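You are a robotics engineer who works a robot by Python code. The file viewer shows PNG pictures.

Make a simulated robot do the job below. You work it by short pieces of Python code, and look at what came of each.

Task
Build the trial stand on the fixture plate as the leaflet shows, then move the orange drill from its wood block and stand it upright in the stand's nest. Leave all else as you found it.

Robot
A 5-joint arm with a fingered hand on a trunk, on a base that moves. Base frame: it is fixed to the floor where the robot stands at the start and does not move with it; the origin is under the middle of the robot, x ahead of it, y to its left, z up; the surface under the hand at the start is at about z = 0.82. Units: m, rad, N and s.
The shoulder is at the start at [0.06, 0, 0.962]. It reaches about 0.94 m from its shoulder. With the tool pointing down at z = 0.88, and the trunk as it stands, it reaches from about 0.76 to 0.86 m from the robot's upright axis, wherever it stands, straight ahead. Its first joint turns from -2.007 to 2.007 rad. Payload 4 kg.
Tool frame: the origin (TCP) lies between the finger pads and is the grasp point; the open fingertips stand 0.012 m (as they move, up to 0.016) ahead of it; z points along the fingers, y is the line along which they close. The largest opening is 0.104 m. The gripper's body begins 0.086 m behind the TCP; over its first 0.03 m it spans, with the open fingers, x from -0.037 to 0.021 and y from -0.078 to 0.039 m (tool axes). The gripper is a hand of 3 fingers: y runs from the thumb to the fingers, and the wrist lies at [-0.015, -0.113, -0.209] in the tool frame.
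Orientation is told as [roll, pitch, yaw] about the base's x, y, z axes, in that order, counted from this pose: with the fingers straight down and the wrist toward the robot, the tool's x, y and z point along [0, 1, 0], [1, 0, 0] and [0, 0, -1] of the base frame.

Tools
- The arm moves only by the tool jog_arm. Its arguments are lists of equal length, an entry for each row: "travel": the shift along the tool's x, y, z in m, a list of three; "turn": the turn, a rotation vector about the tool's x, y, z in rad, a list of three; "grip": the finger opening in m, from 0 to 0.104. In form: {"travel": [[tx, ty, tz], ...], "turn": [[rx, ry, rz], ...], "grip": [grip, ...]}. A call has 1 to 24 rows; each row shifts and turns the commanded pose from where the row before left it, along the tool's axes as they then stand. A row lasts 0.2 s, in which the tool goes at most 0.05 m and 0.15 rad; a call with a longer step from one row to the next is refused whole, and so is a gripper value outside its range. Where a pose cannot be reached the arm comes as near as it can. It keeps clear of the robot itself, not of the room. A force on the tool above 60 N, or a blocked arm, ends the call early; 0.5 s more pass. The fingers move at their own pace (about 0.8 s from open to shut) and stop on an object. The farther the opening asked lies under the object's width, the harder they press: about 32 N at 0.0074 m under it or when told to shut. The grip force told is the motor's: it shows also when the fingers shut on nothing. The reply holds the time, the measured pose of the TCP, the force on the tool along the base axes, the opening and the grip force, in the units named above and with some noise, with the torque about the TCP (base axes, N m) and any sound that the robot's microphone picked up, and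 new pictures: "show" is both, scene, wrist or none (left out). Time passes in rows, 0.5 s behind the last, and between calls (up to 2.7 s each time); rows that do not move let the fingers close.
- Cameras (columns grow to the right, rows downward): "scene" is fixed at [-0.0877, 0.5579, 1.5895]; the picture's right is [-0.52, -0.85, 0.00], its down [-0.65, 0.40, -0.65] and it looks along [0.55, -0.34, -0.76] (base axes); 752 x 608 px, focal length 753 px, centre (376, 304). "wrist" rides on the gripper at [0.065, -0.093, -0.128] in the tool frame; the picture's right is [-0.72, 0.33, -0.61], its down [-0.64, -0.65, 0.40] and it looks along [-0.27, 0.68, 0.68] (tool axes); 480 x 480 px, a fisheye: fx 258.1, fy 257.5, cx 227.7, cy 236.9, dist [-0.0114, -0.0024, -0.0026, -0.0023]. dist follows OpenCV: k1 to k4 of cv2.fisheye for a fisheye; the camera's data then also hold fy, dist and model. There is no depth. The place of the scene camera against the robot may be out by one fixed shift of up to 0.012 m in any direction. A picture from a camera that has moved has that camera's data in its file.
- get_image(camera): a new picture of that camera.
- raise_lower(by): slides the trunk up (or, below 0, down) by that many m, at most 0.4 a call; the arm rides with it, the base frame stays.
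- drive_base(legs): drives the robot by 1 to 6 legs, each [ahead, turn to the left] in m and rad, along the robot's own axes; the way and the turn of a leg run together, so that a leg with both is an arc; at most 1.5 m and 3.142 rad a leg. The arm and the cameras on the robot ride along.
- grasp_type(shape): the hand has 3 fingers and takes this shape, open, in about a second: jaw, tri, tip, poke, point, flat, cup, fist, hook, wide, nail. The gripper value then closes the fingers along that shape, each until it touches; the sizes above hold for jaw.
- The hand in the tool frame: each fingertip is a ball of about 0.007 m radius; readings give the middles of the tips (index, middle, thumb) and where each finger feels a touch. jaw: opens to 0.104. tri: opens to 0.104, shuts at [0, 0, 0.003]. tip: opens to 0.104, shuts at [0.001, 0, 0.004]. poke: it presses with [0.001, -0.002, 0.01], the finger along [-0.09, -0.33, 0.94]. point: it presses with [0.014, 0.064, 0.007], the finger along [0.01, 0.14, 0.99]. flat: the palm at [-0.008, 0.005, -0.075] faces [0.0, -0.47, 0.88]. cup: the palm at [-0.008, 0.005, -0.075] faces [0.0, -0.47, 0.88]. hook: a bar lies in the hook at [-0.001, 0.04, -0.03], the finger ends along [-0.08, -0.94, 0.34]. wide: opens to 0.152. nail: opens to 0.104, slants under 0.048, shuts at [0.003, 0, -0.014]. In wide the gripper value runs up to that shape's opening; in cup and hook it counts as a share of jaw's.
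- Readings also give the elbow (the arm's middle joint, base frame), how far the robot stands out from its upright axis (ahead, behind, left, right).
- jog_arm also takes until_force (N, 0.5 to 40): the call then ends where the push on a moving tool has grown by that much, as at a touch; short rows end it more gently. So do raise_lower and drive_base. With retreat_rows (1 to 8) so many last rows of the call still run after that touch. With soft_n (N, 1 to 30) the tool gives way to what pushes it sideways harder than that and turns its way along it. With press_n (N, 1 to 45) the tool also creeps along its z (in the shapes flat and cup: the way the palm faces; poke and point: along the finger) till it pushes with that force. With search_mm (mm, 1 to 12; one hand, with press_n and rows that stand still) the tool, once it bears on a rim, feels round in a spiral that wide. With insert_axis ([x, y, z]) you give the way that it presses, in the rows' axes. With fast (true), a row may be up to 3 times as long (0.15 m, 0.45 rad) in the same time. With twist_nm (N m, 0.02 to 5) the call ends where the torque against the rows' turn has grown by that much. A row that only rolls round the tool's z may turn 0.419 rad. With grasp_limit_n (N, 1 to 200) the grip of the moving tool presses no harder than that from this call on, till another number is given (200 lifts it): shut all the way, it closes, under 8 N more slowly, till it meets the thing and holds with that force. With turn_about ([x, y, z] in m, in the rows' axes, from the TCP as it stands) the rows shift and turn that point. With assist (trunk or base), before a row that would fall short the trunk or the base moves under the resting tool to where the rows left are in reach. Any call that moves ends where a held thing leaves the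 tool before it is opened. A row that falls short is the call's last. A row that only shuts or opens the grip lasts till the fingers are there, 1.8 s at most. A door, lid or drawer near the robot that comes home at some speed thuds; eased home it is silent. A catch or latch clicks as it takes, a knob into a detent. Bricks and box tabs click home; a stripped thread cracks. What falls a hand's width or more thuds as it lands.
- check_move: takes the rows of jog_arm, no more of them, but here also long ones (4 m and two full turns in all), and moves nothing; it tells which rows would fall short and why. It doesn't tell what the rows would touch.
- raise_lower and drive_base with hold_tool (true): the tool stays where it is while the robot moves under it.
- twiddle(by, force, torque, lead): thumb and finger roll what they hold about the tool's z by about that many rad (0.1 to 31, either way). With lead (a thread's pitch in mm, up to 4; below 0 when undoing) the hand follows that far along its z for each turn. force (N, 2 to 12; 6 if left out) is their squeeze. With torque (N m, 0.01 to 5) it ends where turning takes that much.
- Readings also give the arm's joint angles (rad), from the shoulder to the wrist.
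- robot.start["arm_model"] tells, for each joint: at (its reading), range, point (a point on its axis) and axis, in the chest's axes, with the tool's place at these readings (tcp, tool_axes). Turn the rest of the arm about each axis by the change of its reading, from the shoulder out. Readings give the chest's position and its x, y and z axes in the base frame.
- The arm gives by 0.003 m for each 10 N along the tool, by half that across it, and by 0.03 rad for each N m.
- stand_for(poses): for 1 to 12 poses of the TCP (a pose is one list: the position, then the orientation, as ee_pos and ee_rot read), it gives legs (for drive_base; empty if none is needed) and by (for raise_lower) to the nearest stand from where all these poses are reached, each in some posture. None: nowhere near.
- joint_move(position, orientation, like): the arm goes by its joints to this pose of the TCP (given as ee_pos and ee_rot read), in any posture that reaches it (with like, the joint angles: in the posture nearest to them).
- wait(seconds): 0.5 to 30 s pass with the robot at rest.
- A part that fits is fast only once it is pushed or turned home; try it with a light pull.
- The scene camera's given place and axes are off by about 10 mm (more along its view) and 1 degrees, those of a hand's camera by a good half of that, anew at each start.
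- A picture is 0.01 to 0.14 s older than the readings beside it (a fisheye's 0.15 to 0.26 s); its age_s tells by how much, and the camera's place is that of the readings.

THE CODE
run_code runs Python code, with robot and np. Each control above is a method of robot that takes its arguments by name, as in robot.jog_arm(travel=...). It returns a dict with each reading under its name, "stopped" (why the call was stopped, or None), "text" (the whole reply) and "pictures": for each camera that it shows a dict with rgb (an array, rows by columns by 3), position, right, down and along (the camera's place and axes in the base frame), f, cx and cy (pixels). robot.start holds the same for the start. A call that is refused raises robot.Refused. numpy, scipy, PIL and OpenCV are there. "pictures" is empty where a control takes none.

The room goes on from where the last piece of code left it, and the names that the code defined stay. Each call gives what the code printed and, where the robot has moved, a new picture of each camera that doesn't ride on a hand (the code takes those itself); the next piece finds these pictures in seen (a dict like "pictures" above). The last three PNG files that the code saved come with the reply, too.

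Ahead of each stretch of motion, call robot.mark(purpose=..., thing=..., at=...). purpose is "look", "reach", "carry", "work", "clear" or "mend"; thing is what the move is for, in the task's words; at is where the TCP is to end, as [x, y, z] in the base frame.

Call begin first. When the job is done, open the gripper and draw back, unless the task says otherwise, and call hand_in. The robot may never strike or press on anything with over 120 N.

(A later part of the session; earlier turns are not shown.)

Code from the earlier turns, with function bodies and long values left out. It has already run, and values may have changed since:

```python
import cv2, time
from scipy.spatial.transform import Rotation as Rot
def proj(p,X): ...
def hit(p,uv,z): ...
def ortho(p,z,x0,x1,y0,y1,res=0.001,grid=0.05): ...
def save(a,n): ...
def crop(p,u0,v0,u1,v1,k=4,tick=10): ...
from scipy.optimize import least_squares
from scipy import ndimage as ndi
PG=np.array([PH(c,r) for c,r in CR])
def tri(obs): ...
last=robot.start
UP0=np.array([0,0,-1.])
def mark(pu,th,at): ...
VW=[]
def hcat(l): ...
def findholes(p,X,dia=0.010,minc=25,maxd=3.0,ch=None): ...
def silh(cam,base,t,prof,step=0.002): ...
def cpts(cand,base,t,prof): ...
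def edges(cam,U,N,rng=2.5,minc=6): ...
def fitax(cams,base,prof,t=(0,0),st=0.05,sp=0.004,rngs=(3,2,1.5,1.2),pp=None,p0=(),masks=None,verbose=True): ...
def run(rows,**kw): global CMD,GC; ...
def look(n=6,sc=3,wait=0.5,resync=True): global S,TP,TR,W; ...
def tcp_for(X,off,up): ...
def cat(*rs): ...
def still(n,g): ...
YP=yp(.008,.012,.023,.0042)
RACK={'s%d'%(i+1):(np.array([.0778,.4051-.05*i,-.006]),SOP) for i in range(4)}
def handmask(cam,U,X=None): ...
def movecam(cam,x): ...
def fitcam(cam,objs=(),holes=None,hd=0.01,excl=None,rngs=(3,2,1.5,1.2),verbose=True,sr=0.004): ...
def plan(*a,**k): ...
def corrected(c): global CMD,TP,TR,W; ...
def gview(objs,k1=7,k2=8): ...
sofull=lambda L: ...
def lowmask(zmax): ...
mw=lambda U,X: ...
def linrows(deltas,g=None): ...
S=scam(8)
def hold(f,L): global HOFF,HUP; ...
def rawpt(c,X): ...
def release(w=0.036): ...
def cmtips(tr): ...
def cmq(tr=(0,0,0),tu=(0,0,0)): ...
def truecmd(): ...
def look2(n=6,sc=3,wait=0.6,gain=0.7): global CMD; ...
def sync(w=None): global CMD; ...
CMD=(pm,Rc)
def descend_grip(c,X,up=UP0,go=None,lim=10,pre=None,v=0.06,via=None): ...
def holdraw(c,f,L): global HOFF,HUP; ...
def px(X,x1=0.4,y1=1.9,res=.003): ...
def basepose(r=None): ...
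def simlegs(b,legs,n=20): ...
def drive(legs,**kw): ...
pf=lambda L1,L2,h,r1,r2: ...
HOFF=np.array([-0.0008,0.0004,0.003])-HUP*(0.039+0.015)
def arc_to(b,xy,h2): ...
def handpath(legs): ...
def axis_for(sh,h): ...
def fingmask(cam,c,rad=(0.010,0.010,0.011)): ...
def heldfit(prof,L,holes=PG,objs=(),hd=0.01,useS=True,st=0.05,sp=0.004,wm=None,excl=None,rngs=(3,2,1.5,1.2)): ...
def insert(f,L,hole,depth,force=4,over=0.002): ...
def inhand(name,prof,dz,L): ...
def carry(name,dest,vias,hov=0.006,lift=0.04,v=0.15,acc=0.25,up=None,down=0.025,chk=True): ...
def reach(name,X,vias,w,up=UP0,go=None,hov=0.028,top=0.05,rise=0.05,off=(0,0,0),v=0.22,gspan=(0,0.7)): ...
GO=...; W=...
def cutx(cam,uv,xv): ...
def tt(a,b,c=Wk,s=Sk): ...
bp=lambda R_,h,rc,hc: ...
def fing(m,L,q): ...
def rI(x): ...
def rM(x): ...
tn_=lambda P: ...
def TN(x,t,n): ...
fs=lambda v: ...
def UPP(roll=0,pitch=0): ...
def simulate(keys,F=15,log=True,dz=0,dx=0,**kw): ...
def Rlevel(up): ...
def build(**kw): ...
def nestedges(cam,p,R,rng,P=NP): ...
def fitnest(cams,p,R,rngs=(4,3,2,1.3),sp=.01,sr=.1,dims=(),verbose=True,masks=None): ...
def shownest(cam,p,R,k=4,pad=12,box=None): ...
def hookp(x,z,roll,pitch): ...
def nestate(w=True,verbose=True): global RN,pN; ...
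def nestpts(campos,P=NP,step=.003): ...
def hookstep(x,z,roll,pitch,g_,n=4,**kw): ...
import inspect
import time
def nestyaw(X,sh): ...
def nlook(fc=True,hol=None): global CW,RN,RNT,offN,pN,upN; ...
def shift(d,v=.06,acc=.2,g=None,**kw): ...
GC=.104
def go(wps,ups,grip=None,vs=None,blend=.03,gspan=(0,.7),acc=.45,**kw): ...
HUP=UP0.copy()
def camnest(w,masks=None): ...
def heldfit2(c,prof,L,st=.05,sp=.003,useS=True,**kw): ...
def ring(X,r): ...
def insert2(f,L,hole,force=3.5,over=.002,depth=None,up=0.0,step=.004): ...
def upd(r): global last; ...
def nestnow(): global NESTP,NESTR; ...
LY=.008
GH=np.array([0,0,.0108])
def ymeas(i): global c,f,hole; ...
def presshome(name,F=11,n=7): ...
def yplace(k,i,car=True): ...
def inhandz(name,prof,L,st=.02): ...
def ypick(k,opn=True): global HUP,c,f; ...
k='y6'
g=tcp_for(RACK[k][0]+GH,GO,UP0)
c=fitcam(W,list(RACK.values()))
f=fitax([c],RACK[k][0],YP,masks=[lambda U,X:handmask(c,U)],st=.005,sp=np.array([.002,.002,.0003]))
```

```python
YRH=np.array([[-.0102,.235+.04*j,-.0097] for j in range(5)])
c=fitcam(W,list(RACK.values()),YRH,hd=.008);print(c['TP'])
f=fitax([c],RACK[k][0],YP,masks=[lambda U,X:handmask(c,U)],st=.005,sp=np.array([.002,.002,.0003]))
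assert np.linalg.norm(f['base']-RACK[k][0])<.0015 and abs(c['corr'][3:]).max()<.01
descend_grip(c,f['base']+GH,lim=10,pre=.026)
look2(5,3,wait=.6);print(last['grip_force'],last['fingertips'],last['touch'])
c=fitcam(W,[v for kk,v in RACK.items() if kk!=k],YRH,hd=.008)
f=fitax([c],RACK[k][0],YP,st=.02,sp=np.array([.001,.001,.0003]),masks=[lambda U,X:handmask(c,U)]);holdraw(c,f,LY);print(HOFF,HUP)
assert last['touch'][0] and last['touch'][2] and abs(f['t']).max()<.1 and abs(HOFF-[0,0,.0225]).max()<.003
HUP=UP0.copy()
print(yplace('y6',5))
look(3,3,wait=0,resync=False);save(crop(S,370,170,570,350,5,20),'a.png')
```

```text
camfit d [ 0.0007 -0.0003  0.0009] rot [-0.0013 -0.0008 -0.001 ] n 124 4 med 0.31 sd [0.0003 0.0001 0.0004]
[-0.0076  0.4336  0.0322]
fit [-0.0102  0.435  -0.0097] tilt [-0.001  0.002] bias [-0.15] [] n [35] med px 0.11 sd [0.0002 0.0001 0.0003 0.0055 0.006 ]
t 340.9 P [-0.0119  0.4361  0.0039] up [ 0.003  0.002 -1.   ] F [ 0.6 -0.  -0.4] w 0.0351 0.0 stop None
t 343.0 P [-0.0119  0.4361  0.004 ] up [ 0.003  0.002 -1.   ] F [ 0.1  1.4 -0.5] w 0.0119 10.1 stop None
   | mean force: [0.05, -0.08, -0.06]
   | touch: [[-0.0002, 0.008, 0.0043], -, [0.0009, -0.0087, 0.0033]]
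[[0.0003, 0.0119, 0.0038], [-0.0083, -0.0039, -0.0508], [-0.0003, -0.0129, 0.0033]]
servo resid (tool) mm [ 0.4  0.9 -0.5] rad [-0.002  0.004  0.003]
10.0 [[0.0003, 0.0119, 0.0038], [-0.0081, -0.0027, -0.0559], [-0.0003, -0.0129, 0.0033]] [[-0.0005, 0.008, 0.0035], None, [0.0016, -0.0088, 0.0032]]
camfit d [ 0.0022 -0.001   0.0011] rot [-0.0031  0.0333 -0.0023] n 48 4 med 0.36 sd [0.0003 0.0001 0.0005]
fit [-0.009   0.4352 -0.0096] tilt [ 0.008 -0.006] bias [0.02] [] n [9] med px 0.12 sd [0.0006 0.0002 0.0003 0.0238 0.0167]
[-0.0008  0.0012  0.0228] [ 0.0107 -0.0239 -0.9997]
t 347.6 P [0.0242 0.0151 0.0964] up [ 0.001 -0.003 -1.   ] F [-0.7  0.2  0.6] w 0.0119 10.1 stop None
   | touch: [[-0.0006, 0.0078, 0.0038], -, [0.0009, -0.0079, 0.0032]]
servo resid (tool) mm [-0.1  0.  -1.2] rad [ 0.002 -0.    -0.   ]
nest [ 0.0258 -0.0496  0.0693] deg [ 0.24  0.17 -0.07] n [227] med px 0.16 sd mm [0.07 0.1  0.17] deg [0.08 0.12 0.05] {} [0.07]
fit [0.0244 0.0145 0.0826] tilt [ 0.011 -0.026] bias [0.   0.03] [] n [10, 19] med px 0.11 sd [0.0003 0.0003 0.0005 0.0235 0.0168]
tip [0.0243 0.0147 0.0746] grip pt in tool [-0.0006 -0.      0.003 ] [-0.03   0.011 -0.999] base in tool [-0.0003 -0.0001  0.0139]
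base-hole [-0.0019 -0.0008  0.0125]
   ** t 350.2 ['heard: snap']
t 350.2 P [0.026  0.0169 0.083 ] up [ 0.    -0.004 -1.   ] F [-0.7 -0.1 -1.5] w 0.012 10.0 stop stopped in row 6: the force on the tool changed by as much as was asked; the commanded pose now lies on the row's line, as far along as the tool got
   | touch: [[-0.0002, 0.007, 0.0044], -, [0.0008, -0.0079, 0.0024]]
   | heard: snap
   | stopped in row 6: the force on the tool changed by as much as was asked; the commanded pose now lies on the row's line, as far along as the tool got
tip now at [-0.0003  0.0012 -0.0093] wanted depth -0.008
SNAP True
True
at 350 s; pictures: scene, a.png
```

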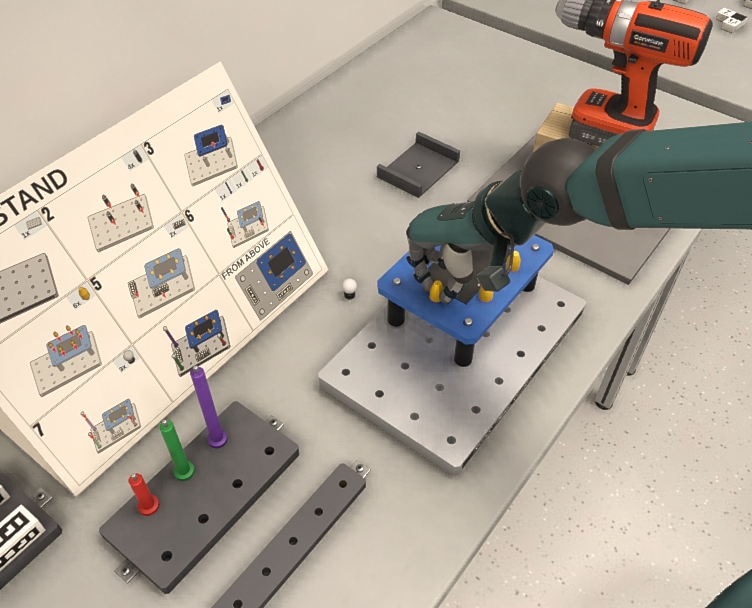

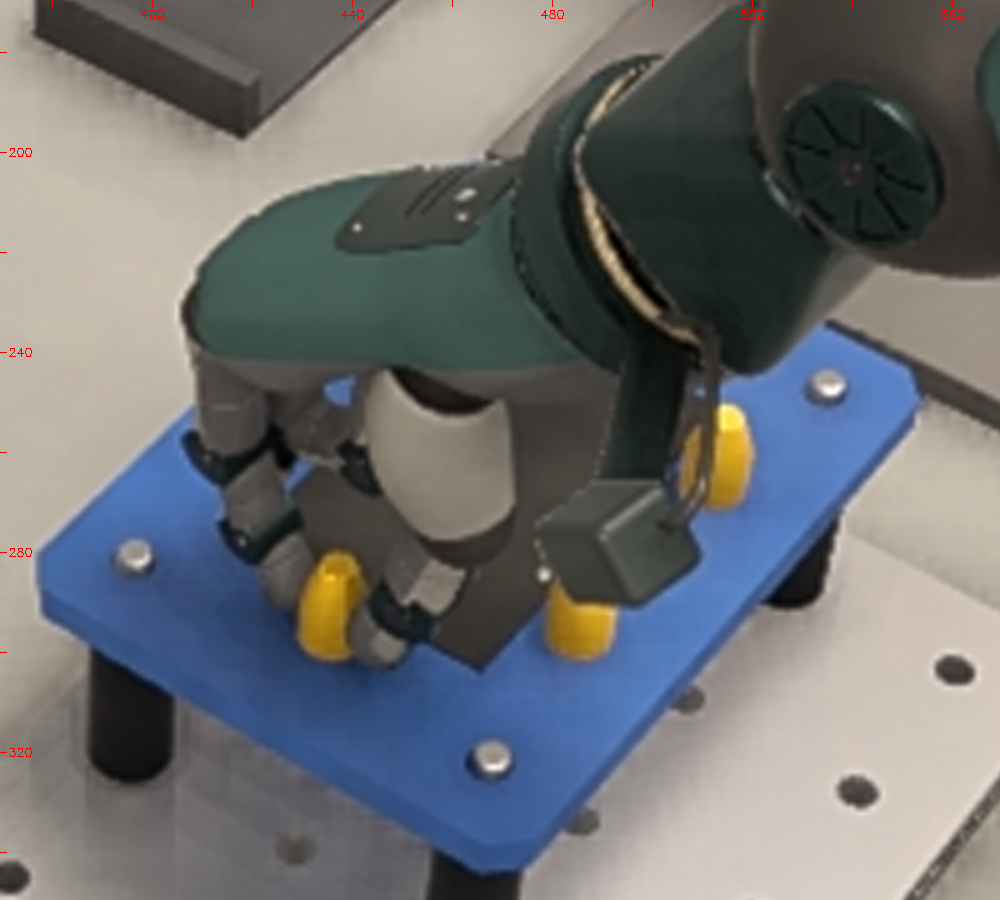

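```python
for i,w in enumerate(VW):
    if 'raw' in w: print(i,w['raw']['r']['time_s'],w['TP'].round(3),w['position'].round(3),proj(w,np.array([.24,.507,.017])).round())
    else: print(i,list(w.keys()))
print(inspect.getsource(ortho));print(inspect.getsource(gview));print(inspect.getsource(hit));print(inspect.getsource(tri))
```

```text
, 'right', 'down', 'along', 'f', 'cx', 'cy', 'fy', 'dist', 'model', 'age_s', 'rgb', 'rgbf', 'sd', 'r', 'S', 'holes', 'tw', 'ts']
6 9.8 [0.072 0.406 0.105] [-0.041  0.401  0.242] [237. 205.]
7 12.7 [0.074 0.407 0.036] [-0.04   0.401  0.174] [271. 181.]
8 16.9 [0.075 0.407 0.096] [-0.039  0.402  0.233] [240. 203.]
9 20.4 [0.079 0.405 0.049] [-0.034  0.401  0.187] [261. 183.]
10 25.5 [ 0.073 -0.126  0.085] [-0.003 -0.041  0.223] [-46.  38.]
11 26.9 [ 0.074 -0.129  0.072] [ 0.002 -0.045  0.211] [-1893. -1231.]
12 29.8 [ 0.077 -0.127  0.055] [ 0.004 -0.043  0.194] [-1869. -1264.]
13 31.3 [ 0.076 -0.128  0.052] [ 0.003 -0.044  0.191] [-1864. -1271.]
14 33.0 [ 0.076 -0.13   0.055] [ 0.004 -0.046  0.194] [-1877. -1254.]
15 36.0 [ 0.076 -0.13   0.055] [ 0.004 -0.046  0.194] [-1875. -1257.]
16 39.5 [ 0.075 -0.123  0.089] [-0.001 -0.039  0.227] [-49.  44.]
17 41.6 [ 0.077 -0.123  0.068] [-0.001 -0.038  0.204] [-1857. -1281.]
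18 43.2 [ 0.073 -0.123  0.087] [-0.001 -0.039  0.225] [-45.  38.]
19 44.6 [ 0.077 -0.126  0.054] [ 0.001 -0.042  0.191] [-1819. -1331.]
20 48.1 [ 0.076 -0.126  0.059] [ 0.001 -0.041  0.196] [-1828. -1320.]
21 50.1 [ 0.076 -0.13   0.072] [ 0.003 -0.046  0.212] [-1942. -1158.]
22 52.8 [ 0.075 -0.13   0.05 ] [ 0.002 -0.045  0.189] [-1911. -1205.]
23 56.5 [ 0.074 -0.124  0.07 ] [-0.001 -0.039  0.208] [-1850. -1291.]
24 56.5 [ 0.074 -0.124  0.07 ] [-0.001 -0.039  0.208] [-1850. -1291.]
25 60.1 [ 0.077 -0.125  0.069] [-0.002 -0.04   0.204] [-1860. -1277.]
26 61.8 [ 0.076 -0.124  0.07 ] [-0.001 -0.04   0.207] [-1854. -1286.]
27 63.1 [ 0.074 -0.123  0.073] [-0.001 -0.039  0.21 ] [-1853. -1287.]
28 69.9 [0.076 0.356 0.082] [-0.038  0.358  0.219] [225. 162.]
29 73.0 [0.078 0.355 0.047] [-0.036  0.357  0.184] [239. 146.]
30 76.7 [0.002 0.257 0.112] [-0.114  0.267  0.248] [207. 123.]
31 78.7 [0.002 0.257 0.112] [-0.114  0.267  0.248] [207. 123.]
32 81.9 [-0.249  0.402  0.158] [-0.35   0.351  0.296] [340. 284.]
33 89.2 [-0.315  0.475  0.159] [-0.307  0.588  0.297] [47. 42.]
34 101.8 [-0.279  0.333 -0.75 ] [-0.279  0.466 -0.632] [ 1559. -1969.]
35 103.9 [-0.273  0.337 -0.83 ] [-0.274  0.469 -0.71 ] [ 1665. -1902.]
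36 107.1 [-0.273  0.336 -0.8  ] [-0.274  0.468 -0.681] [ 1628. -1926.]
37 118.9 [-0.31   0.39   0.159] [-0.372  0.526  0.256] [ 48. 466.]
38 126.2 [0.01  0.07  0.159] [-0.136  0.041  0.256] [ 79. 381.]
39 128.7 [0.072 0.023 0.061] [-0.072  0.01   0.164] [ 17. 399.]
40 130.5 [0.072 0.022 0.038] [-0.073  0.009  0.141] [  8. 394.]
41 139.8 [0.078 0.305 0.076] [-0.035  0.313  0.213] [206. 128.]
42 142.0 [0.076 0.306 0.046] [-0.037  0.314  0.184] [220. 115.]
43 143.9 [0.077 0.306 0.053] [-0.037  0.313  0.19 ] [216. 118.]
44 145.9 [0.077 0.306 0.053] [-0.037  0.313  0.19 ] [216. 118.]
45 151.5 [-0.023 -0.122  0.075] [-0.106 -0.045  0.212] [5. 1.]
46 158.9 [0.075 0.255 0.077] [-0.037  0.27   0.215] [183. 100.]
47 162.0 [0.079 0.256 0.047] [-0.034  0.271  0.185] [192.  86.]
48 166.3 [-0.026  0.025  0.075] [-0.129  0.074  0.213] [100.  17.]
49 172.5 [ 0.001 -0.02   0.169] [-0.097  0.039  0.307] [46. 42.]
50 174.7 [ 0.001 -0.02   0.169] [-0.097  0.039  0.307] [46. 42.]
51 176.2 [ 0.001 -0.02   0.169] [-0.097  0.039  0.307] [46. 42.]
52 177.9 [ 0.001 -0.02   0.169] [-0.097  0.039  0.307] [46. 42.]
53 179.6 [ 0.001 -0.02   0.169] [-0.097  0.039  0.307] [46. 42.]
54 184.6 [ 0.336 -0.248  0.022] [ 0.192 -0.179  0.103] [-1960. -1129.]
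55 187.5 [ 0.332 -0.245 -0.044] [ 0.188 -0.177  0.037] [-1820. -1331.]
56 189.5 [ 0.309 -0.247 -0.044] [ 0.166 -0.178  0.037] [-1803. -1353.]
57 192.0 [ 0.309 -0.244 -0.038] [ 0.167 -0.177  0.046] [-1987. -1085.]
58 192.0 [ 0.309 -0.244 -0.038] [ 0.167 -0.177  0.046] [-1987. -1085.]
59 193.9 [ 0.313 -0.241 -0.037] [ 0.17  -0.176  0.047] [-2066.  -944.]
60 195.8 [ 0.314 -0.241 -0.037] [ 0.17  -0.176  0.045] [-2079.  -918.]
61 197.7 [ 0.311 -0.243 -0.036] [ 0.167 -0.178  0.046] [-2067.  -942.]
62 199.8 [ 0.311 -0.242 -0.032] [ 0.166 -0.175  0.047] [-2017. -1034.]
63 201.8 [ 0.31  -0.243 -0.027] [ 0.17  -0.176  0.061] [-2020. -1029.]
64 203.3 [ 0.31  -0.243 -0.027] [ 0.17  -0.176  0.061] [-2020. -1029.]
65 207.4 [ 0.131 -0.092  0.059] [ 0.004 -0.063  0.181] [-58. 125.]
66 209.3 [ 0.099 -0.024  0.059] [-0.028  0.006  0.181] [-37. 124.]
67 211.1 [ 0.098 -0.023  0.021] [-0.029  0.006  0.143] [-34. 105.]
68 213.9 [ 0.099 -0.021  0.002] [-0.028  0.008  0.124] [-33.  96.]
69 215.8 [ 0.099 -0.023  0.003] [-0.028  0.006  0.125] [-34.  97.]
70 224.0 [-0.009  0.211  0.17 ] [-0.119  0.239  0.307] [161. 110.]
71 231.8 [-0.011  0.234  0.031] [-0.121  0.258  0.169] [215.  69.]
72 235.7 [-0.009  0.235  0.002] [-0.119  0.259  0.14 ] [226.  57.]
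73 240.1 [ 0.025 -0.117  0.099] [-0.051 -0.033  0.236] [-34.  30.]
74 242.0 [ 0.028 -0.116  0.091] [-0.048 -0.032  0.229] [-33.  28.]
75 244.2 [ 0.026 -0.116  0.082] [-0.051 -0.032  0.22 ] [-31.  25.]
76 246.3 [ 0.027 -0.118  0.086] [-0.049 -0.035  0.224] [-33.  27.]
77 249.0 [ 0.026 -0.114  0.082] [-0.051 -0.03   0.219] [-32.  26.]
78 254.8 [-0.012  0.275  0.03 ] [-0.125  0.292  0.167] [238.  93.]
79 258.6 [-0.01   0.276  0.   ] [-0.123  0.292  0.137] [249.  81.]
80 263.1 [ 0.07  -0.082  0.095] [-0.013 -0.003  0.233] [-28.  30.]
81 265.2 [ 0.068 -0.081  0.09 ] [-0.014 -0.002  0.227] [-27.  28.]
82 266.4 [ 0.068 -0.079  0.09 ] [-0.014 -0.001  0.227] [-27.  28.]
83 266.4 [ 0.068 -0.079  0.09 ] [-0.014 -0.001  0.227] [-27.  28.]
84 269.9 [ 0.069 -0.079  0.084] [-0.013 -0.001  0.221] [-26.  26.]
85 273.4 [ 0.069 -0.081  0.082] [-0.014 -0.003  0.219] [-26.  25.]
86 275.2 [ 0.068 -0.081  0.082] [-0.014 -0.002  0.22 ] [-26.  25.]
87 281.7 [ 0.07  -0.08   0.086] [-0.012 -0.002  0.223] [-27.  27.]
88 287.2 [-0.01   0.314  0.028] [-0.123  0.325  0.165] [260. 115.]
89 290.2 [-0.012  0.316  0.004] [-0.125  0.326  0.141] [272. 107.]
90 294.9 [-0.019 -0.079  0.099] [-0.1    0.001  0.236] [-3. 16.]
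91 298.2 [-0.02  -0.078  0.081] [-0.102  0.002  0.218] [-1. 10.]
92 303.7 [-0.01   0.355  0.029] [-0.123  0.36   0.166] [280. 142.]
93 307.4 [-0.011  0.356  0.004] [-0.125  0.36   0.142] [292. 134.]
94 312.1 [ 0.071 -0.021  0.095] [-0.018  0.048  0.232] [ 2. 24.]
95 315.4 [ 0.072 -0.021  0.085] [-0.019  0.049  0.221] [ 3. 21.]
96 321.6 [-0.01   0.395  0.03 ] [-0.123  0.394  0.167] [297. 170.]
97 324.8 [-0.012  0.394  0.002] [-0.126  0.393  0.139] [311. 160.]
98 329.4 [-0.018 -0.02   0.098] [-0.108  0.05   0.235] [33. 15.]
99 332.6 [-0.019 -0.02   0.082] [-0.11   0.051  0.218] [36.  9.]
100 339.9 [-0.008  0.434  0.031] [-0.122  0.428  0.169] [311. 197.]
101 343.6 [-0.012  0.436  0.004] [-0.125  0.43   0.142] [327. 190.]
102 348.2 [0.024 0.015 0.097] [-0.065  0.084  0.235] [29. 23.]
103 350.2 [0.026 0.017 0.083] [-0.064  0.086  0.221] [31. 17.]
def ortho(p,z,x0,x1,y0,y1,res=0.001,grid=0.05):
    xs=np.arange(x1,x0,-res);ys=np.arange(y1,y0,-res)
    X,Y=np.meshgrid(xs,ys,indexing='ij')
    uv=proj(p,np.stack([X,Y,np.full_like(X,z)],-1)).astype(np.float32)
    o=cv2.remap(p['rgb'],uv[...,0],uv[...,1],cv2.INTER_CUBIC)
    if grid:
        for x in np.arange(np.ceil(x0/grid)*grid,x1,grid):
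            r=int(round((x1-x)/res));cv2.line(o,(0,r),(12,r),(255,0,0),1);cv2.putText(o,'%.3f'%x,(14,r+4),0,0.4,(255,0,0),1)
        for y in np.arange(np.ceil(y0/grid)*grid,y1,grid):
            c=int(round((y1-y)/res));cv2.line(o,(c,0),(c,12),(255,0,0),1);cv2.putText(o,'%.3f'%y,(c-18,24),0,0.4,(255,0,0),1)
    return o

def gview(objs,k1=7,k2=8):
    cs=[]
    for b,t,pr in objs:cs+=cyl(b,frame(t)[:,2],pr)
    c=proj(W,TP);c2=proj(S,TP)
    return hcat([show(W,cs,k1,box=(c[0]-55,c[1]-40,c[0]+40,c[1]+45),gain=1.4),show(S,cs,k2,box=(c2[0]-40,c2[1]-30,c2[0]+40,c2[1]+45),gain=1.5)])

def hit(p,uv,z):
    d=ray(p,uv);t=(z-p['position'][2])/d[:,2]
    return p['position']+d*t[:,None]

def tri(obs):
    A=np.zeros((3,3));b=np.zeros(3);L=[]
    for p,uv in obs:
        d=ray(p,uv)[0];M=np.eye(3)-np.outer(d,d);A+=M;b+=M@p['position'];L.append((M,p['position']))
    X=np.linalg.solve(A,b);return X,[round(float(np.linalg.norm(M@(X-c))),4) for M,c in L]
at 350 s; pictures: none, as the robot has not moved
```

```python
MV={}
for i in (28,30,41,46,70,71,78,79,88,92):
    w=VW[i]
    objs=[(np.array([.1326,.38,-.006]),RACK['red'][1]),RACK['green'],RACK['purple']] if False else [RACK[k] for k in('red','green','purple')]
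    MV[i]=fitcam(w,objs,None,sr=.002,verbose=True)
L=[]
for i in (28,41,78,88,92,70):
    u=proj(MV[i],np.array([.26,.5,.01]));L.append(crop(MV[i],int(u[0])-40,int(u[1])-40,int(u[0])+50,int(u[1])+40,7,10))
save(np.vstack([hcat(L[:3]),hcat(L[3:])]),'a.png')
```

```text
camfit d [ 0.0006 -0.0014 -0.0036] rot [-0.0041  0.0003 -0.0009] n 116 0 med 0.26 sd [0.0004 0.0002 0.0005]
camfit d [ 0.0017 -0.0005 -0.0004] rot [-0.0003 -0.0008 -0.0004] n 164 0 med 0.43 sd [0.0008 0.0003 0.0007]
camfit d [-0.0003  0.0005 -0.0008] rot [-0.0029 -0.     -0.0004] n 115 0 med 0.30 sd [0.0004 0.0003 0.0006]
camfit d [-0.0034 -0.0002  0.0011] rot [-0.0008  0.0006 -0.0255] n 211 0 med 0.44 sd [0.0005 0.0002 0.0004]
camfit d [ 0.0031 -0.0007  0.0028] rot [-0.0065  0.0166 -0.0015] n 277 0 med 0.49 sd [0.0011 0.0005 0.0008]
camfit d [-0.0022  0.0019  0.0079] rot [-0.0112  0.043  -0.019 ] n 271 0 med 0.48 sd [0.0007 0.0006 0.0011]
camfit d [ 0.0021 -0.0005  0.0007] rot [-0.001  -0.0004 -0.0001] n 190 0 med 0.49 sd [0.0004 0.0003 0.0004]
camfit d [ 0.0001 -0.0013  0.0019] rot [-0.0023  0.0008  0.0002] n 219 0 med 0.37 sd [0.0004 0.0003 0.0004]
camfit d [-0.0043 -0.0014  0.0056] rot [-0.0004 -0.0001 -0.    ] n 64 0 med 0.43 sd [0.0022 0.0006 0.0013]
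camfit d [0. 0. 0.] rot [0. 0. 0.] n 0 0 med 0.00 sd [0.003 0.003 0.003]
at 350 s; pictures: a.png
```

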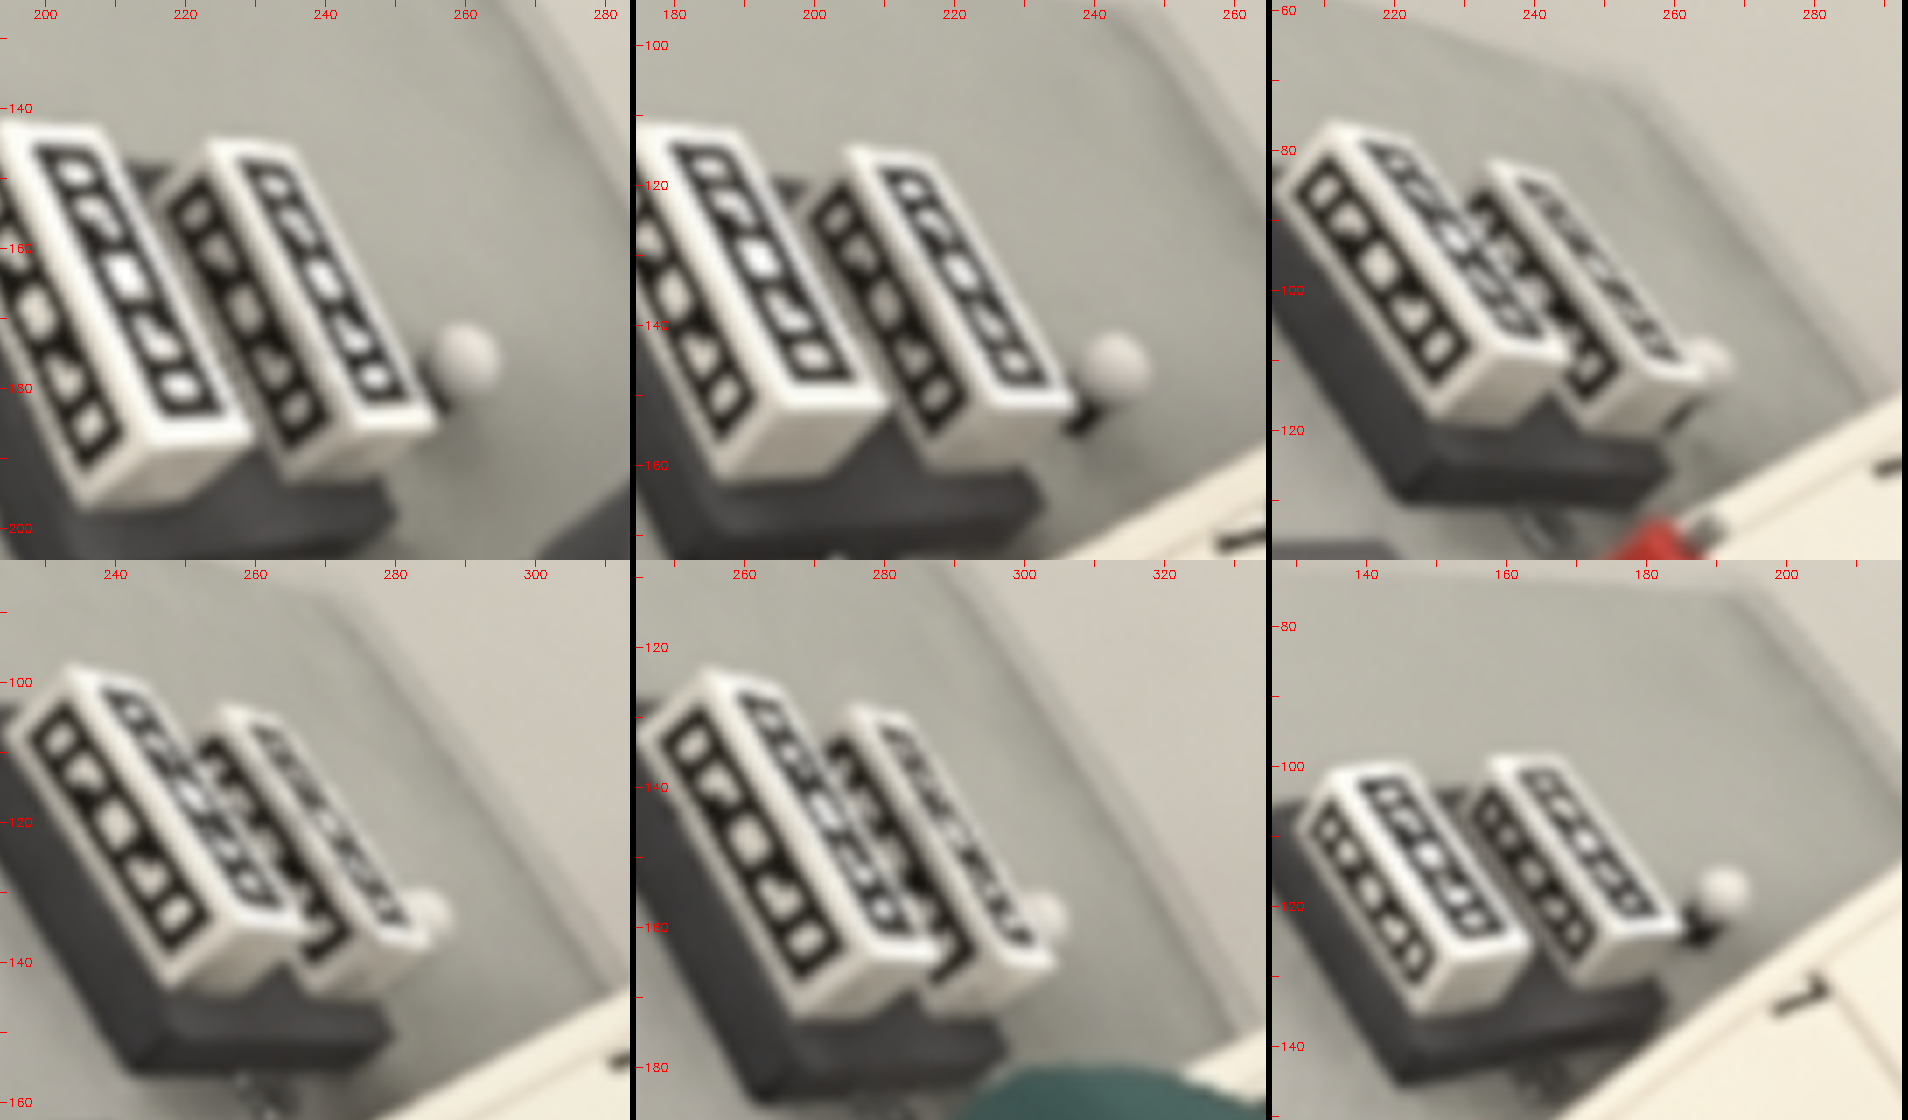

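```python
def robust(r,c=1.):return np.sign(r)*c*np.sqrt(np.log1p((r/c)**2))
def fitcam(cam,objs=(),holes=None,hd=0.01,excl=None,rngs=(3,2,1.5,1.2),verbose=True,sr=0.003,sp=.002):
    x=np.zeros(7)
    for rng in rngs:
        c=movecam(cam,x);X=[];E=[];N_=[];Wt=[]
        for base,prof in objs:
            cu=proj(c,base)
            if np.hypot(cu[0]-228,cu[1]-237)>262:continue
            cand,U,N=silh(c,base,(0,0),prof,0.003)
            if not len(U):continue
            e,ok,wt=edges(cam,U,N,rng);ok&=handmask(cam,U)
            if excl is not None:ok&=excl(U)
            X.append(cpts(cand,base,(0,0),prof)[ok]);E.append(e[ok]);N_.append(N[ok]);Wt.append(wt[ok])
        if X:X,E,N_,Wt=np.vstack(X),np.vstack(E),np.vstack(N_),np.concatenate(Wt)
        HX=[]
        if holes is not None:
            hx=np.array(holes);U=proj(c,hx);k=handmask(cam,U)
            if excl is not None:k&=excl(U)
            HX,HU=findholes(c,hx[k],hd,maxd=rng+1.5,minc=15,ch=2)
        def res(x):
            c=movecam(cam,x);R=[x[:3]/sp,x[3:6]/sr,[x[6]/.3]]
            if len(X):R.append(robust((((proj(c,X)-E)*N_).sum(1)+x[6])*Wt/0.4)*.5)
            if len(HX):R.append(robust((proj(c,HX)-HU).ravel()/0.15,2))
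            return np.concatenate(R)
        o=least_squares(res,x,x_scale=[.001]*3+[.003]*3+[1]);x=o.x
    sd=np.sqrt(np.diag(np.linalg.pinv(o.jac.T@o.jac)))
    if verbose:print('camfit d',x[:3],'rot',x[3:6],'n',len(X),len(HX),'med %.2f'%np.median(abs(o.fun)),'sd',sd[:3])
    c=movecam(cam,x);c['corr']=x[:6];return c
# bar frame: origin bottom centre, x across, y along, z up
BD=dict(W=.030,L=.078,H=.024,fw=.018,fl=.068,sh=.016,sl=.068)
def barsegs(D,cl):
    w,l,h=D['W']/2,D['L']/2,D['H'];S_=[]
    vis={('z',1):cl[2]>h,('z',-1):cl[2]<0,('x',1):cl[0]>w,('x',-1):cl[0]<-w,('y',1):cl[1]>l,('y',-1):cl[1]<-l}
    for sx in(1,-1):
        for sz in(1,-1):
            if vis['x',sx]!=vis['z',sz]:S_.append(([sx*w,-l,h*(sz>0)],[sx*w,l,h*(sz>0)],12,0))
        for sy in(1,-1):
            if vis['x',sx]!=vis['y',sy]:S_.append(([sx*w,sy*l,0],[sx*w,sy*l,h],5,0))
    for sy in(1,-1):
        for sz in(1,-1):
            if vis['y',sy]!=vis['z',sz]:S_.append(([-w,sy*l,h*(sz>0)],[w,sy*l,h*(sz>0)],6,0))
    a,b=D['fw']/2,D['fl']/2
    if vis['z',1]:
        for s in(1,-1):S_+=[([s*a,-b,h],[s*a,b,h],12,1),([-a,s*b,h],[a,s*b,h],4,1)]
    a,b=D['sh']/2,D['sl']/2
    for sx in(1,-1):
        if vis['x',sx] and abs(cl[0])-w>.25*np.linalg.norm(cl):
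            for s in(1,-1):S_+=[([sx*w,-b,h/2+s*a],[sx*w,b,h/2+s*a],12,1),([sx*w,s*b,h/2-a],[sx*w,s*b,h/2+a],4,1)]
    X=[];T=[];K=[];IN=[]
    for a,b,n,k in S_:
        a,b=np.array(a,float),np.array(b,float)
        for t in (np.arange(n)+1)/(n+1):
            q=a+(b-a)*t;X.append(q);T.append((b-a)/np.linalg.norm(b-a));K.append(k)
            IN.append([0,0,h/2] if k==0 else([0,0,h] if abs(q[2]-h)<1e-9 else [q[0],0,h/2]))
    return np.array(X),np.array(T),np.array(K),np.array(IN)
def sedges(cam,U,N,sg,rng,minc=8):
    """edge search with a known sign of the brightness step along N"""
    if '_l' not in cam:cam['_l']=ndi.gaussian_filter((255*(cam['rgbf']/255.)**0.8).mean(2),.6).astype(np.float32)
    s=np.arange(-rng-.5,rng+.51,.25);Q=U[:,None]+s[None,:,None]*N[:,None]
    V=cv2.remap(cam['_l'],Q[...,0].astype(np.float32),Q[...,1].astype(np.float32),cv2.INTER_CUBIC)
    G=(V[:,4:]-V[:,:-4])*sg[:,None];ss=s[2:-2];j=np.argmax(G*np.exp(-(ss/(1.5*rng))**2),1);ok=(j>0)&(j<len(ss)-1);j=np.clip(j,1,len(ss)-2);I=np.arange(len(j))
    a,b,c_=G[I,j-1],G[I,j],G[I,j+1];d=ss[j]+.25*np.clip(.5*(a-c_)/np.minimum(a-2*b+c_,-1e-6),-1,1)
    ok&=(b>minc)&(U>3).all(1)&(U[:,0]<cam['rgb'].shape[1]-3)&(U[:,1]<cam['rgb'].shape[0]-3)
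    return U+d[:,None]*N,ok,np.clip(b/25,.2,1)
def boxocc(cam,X,p,R,D,m=.001):
    o=R.T@(cam['position']-p);d=(X-p)@R-o;lo=np.array([-D['W']/2-m,-D['L']/2-m,-m]);hi=np.array([D['W']/2+m,D['L']/2+m,D['H']+m])
    t1,t2=(lo-o)/d,(hi-o)/d;tn=np.minimum(t1,t2).max(1);tf=np.maximum(t1,t2).min(1);return (tn<tf)&(tn<1)
def baredges(cam,p,R,D,rng,occ=(),mask=None):
    cl=R.T@(cam['position']-p);X,T,K,IN=barsegs(D,cl);Xw=X@R.T+p;U=proj(cam,Xw);t=proj(cam,Xw+.001*T@R.T)-U;t/=np.linalg.norm(t,axis=1)[:,None]
    N=np.c_[t[:,1],-t[:,0]];N*=np.sign(((U-proj(cam,IN@R.T+p))*N).sum(1))[:,None]
    E,ok,wt=sedges(cam,U,N,np.where(K==1,1.,-1.),rng)
    for q,Rq in occ:ok&=~boxocc(cam,Xw,q,Rq,D)
    if mask is not None:ok&=mask(U,Xw)
    elif 'raw' in cam:ok&=handmask(cam,U)
    return dict(cl=cl,U=U,N=N,E=E,ok=ok,wt=wt,K=K)
def fitbars(cams,ps,Rs,dims=(),rngs=(3,2,1.5,1.2),sp=.005,sr=(.002,.002,.05),cp=0,masks=None,occ=(),verbose=True):
    nb,nc=len(ps),len(cams);x=np.r_[np.zeros(6*nb),np.zeros(nc),np.zeros(3*nc),[BD[k] for k in dims]];x0=x.copy();i1=6*nb;i2=i1+nc;i3=i2+3*nc
    Df=lambda x:{**BD,**dict(zip(dims,x[i3:]))};pf=lambda x,b:(ps[b]+x[6*b:6*b+3],Rot.from_rotvec(x[6*b+3:6*b+6]).as_matrix()@Rs[b])
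    def cf(x,i):
        if not cp or 'raw' not in cams[i]:return cams[i]
        q=dict(cams[i]);q['position']=q['position']+x[i2+3*i:i2+3*i+3];return q
    for rng in rngs:
        Dd={(i,b):baredges(cf(x,i),*pf(x,b),Df(x),rng,[pf(x,o) for o in range(nb) if o!=b]+list(occ),masks[i] if masks else None) for i in range(nc) for b in range(nb)}
        def res(x):
            o=[(x[:i1].reshape(nb,6)/np.r_[np.ones(3)*sp,sr]).ravel(),x[i1:i2]/.2,x[i2:i3]/(cp or .001),(x[i3:]-x0[i3:])/.003];D=Df(x)
            for (i,b),d in Dd.items():
                X=barsegs(D,d['cl'])[0] if dims else d.setdefault('X',barsegs(D,d['cl'])[0]) if 'X' not in d else d['X']
                if len(X)!=len(d['ok']):X=barsegs(Df(x0),d['cl'])[0]
                p,R=pf(x,b);k=d['ok'];o.append(robust((((proj(cf(x,i),X[k]@R.T+p)-d['E'][k])*d['N'][k]).sum(1)+x[i1+i]*np.where(d['K'][k]==1,-1,1))*d['wt'][k]/.3))
            return np.concatenate(o)
        o=least_squares(res,x,x_scale=np.r_[([.001]*3+[.01]*3)*nb,[1]*nc,[.001]*(3*nc+len(dims))],max_nfev=12);x=o.x
    sd=np.sqrt(np.diag(np.linalg.pinv(o.jac.T@o.jac)));out=[pf(x,b) for b in range(nb)]
    if verbose:
        for b,(p,R) in enumerate(out):print('bar',p,'deg',Rot.from_matrix(R).as_euler('xyz',degrees=True).round(2),'sd mm',(sd[6*b:6*b+3]*1e3).round(2),np.degrees(sd[6*b+3:6*b+6]).round(2),'n',[int(Dd[i,b]['ok'].sum()) for i in range(nc)])
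        print('med px %.2f'%(np.median(abs(o.fun))*.3),{k:round(float(v),4) for k,v in zip(dims,x[i3:])},x[i1:i2].round(2))
    return out,Df(x),[cf(x,i) for i in range(nc)]
def showbars(cam,poses,k=7,pad=8,D=None,masks=None):
    D=D or BD;ds=[baredges(cam,p,R,D,1.5,[q for j,q in enumerate(poses) if j!=i],masks) for i,(p,R) in enumerate(poses)];A=np.vstack([d['U'] for d in ds])
    box=(*np.maximum(np.floor(A.min(0)-pad),0),*np.minimum(np.ceil(A.max(0)+pad),cam['rgb'].shape[1::-1]));o=crop(cam,*box,k,20)
    for d in ds:
        for u,g_ in zip(d['U'],d['ok']):
            q=(u-np.array(box[:2])+.5)*k-.5
            if abs(q).max()<5000:cv2.circle(o,(int(round(q[0])),int(round(q[1]))),2,(0,255,0) if g_ else (255,60,0),-1)
    return o
cams=[VW[i] for i in (28,41,46,78,88,70)]
P0=[np.array([.209,.507,-.007]),np.array([.268,.508,-.007])];R0=[np.eye(3)]*2
save(np.vstack([hcat([showbars(cams[j],list(zip(P0,R0))) for j in (0,1,3)])]),'a.png')
```

```text
at 350 s; pictures: a.png
```

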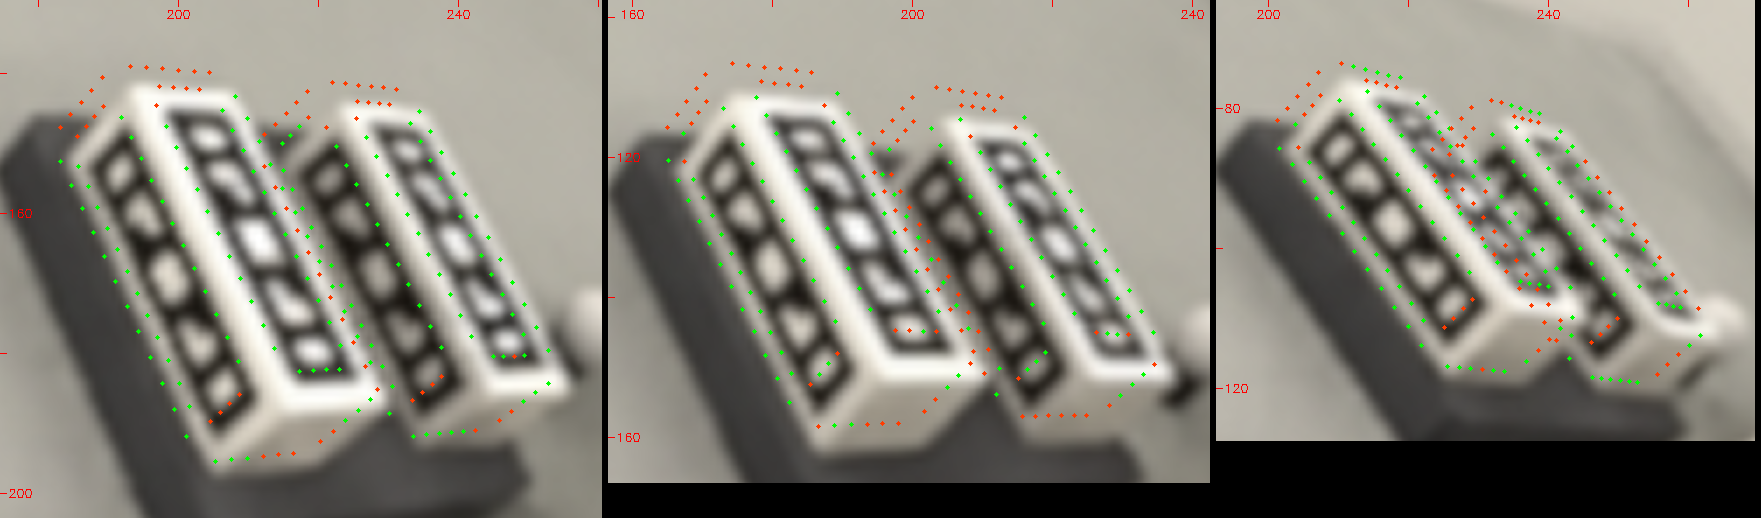

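```python
BD.update(L=.076,fl=.066,sl=.066)
P0=[np.array([.209,.5025,-.007]),np.array([.269,.5025,-.007])]
cams=[VW[i] for i in (28,41,46,78,88,70,71,92)]+[S0c if 'S0c' in globals() else VW[71]['S']]
t0=time.time()
out,D,cc=fitbars(cams,P0,R0,dims=('W','L','H','fw','fl','sh','sl'),cp=.0015,rngs=(2.5,2,1.5,1.2));print(time.time()-t0)
save(np.vstack([hcat([showbars(cc[j],out,D=D) for j in (0,1,3)])]),'a.png');save(showbars(cc[-1],out[:1],D=D,k=8),'b.png')
```

```text
bar [ 0.2095  0.4999 -0.0059] deg [ 0.06 -0.16 -0.11] sd mm [0.49 0.1  0.73] [0.09 0.1  0.14] n [110, 110, 109, 106, 107, 110, 109, 109, 54]
bar [ 0.2691  0.5    -0.0056] deg [ 0.16 -0.09  0.09] sd mm [0.61 0.12 0.73] [0.09 0.11 0.2 ] n [96, 94, 96, 71, 68, 97, 71, 72, 7]
med px 0.13 {'W': 0.0284, 'L': 0.0752, 'H': 0.0238, 'fw': 0.0181, 'fl': 0.0654, 'sh': 0.0153, 'sl': 0.0651} [0.19 0.17 0.15 0.16 0.17 0.16 0.14 0.18 0.36]
71.0763487815857
at 350 s; pictures: a.png, b.png
```

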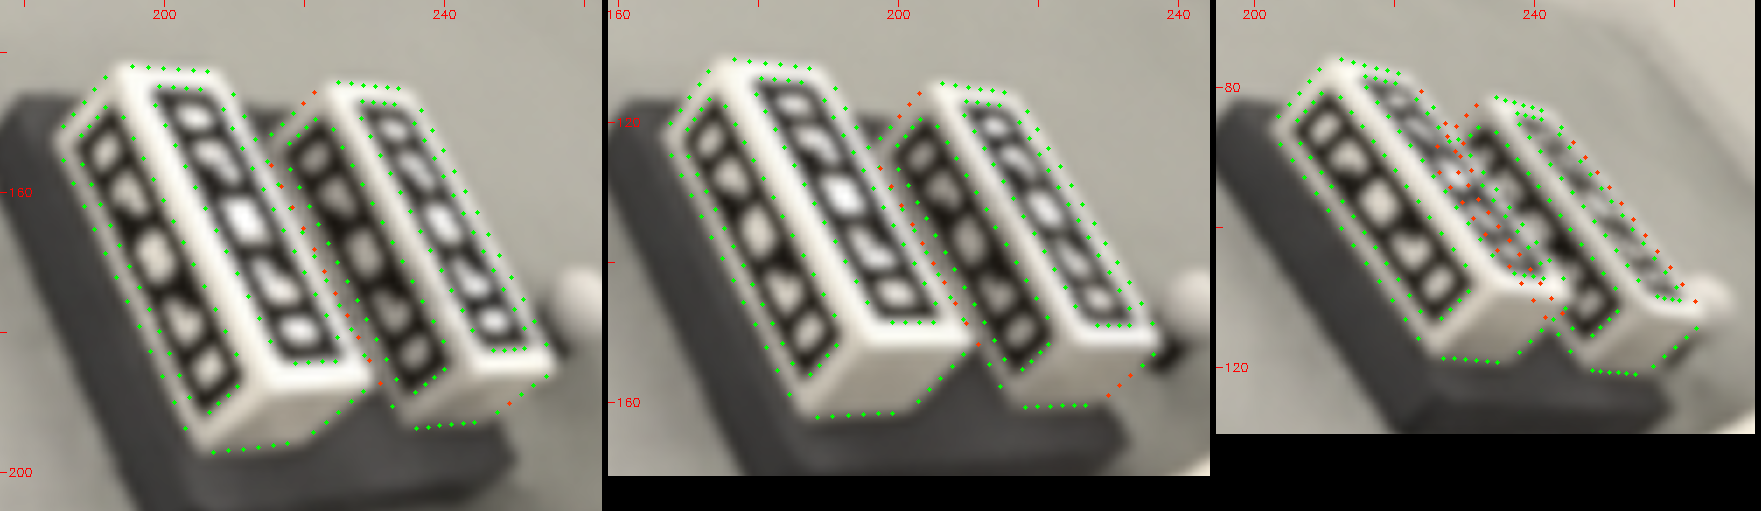

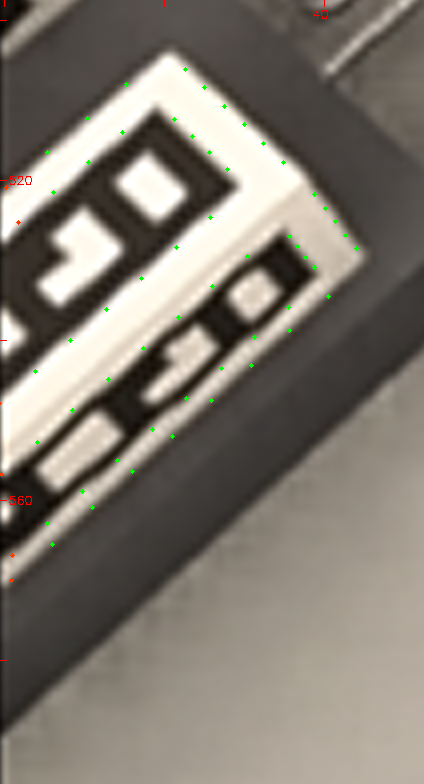

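```python
BD.update(D);BARS=[(np.array([.2095,.5,-.006]),np.eye(3)),(np.array([.2693,.5,-.006]),np.eye(3))]
print(tri([(VW[70],[293,67.5]),(VW[100],[460,187])]),hit(S,[[75,497],[328,272]],-.021))
print(tri([(S,[221,62]),(VW[67],[287.5,36]),(VW[66],[277,56])]))
save(hcat([crop(VW[i],0,0,480,480,2,40) for i in (32,37)]),'a.png')
save(hcat([crop(VW[i],0,0,480,480,2,40) for i in (6,33)]),'b.png')
```

```text
(array([0.3497, 0.4161, 0.2413]), [0.0002, 0.0002]) [[ 0.2107  0.4188 -0.021 ]
 [ 0.2083 -0.0005 -0.021 ]]
(array([ 0.3565, -0.0011,  0.2422]), [0.0002, 0.0012, 0.0014])
at 350 s; pictures: a.png, b.png
```

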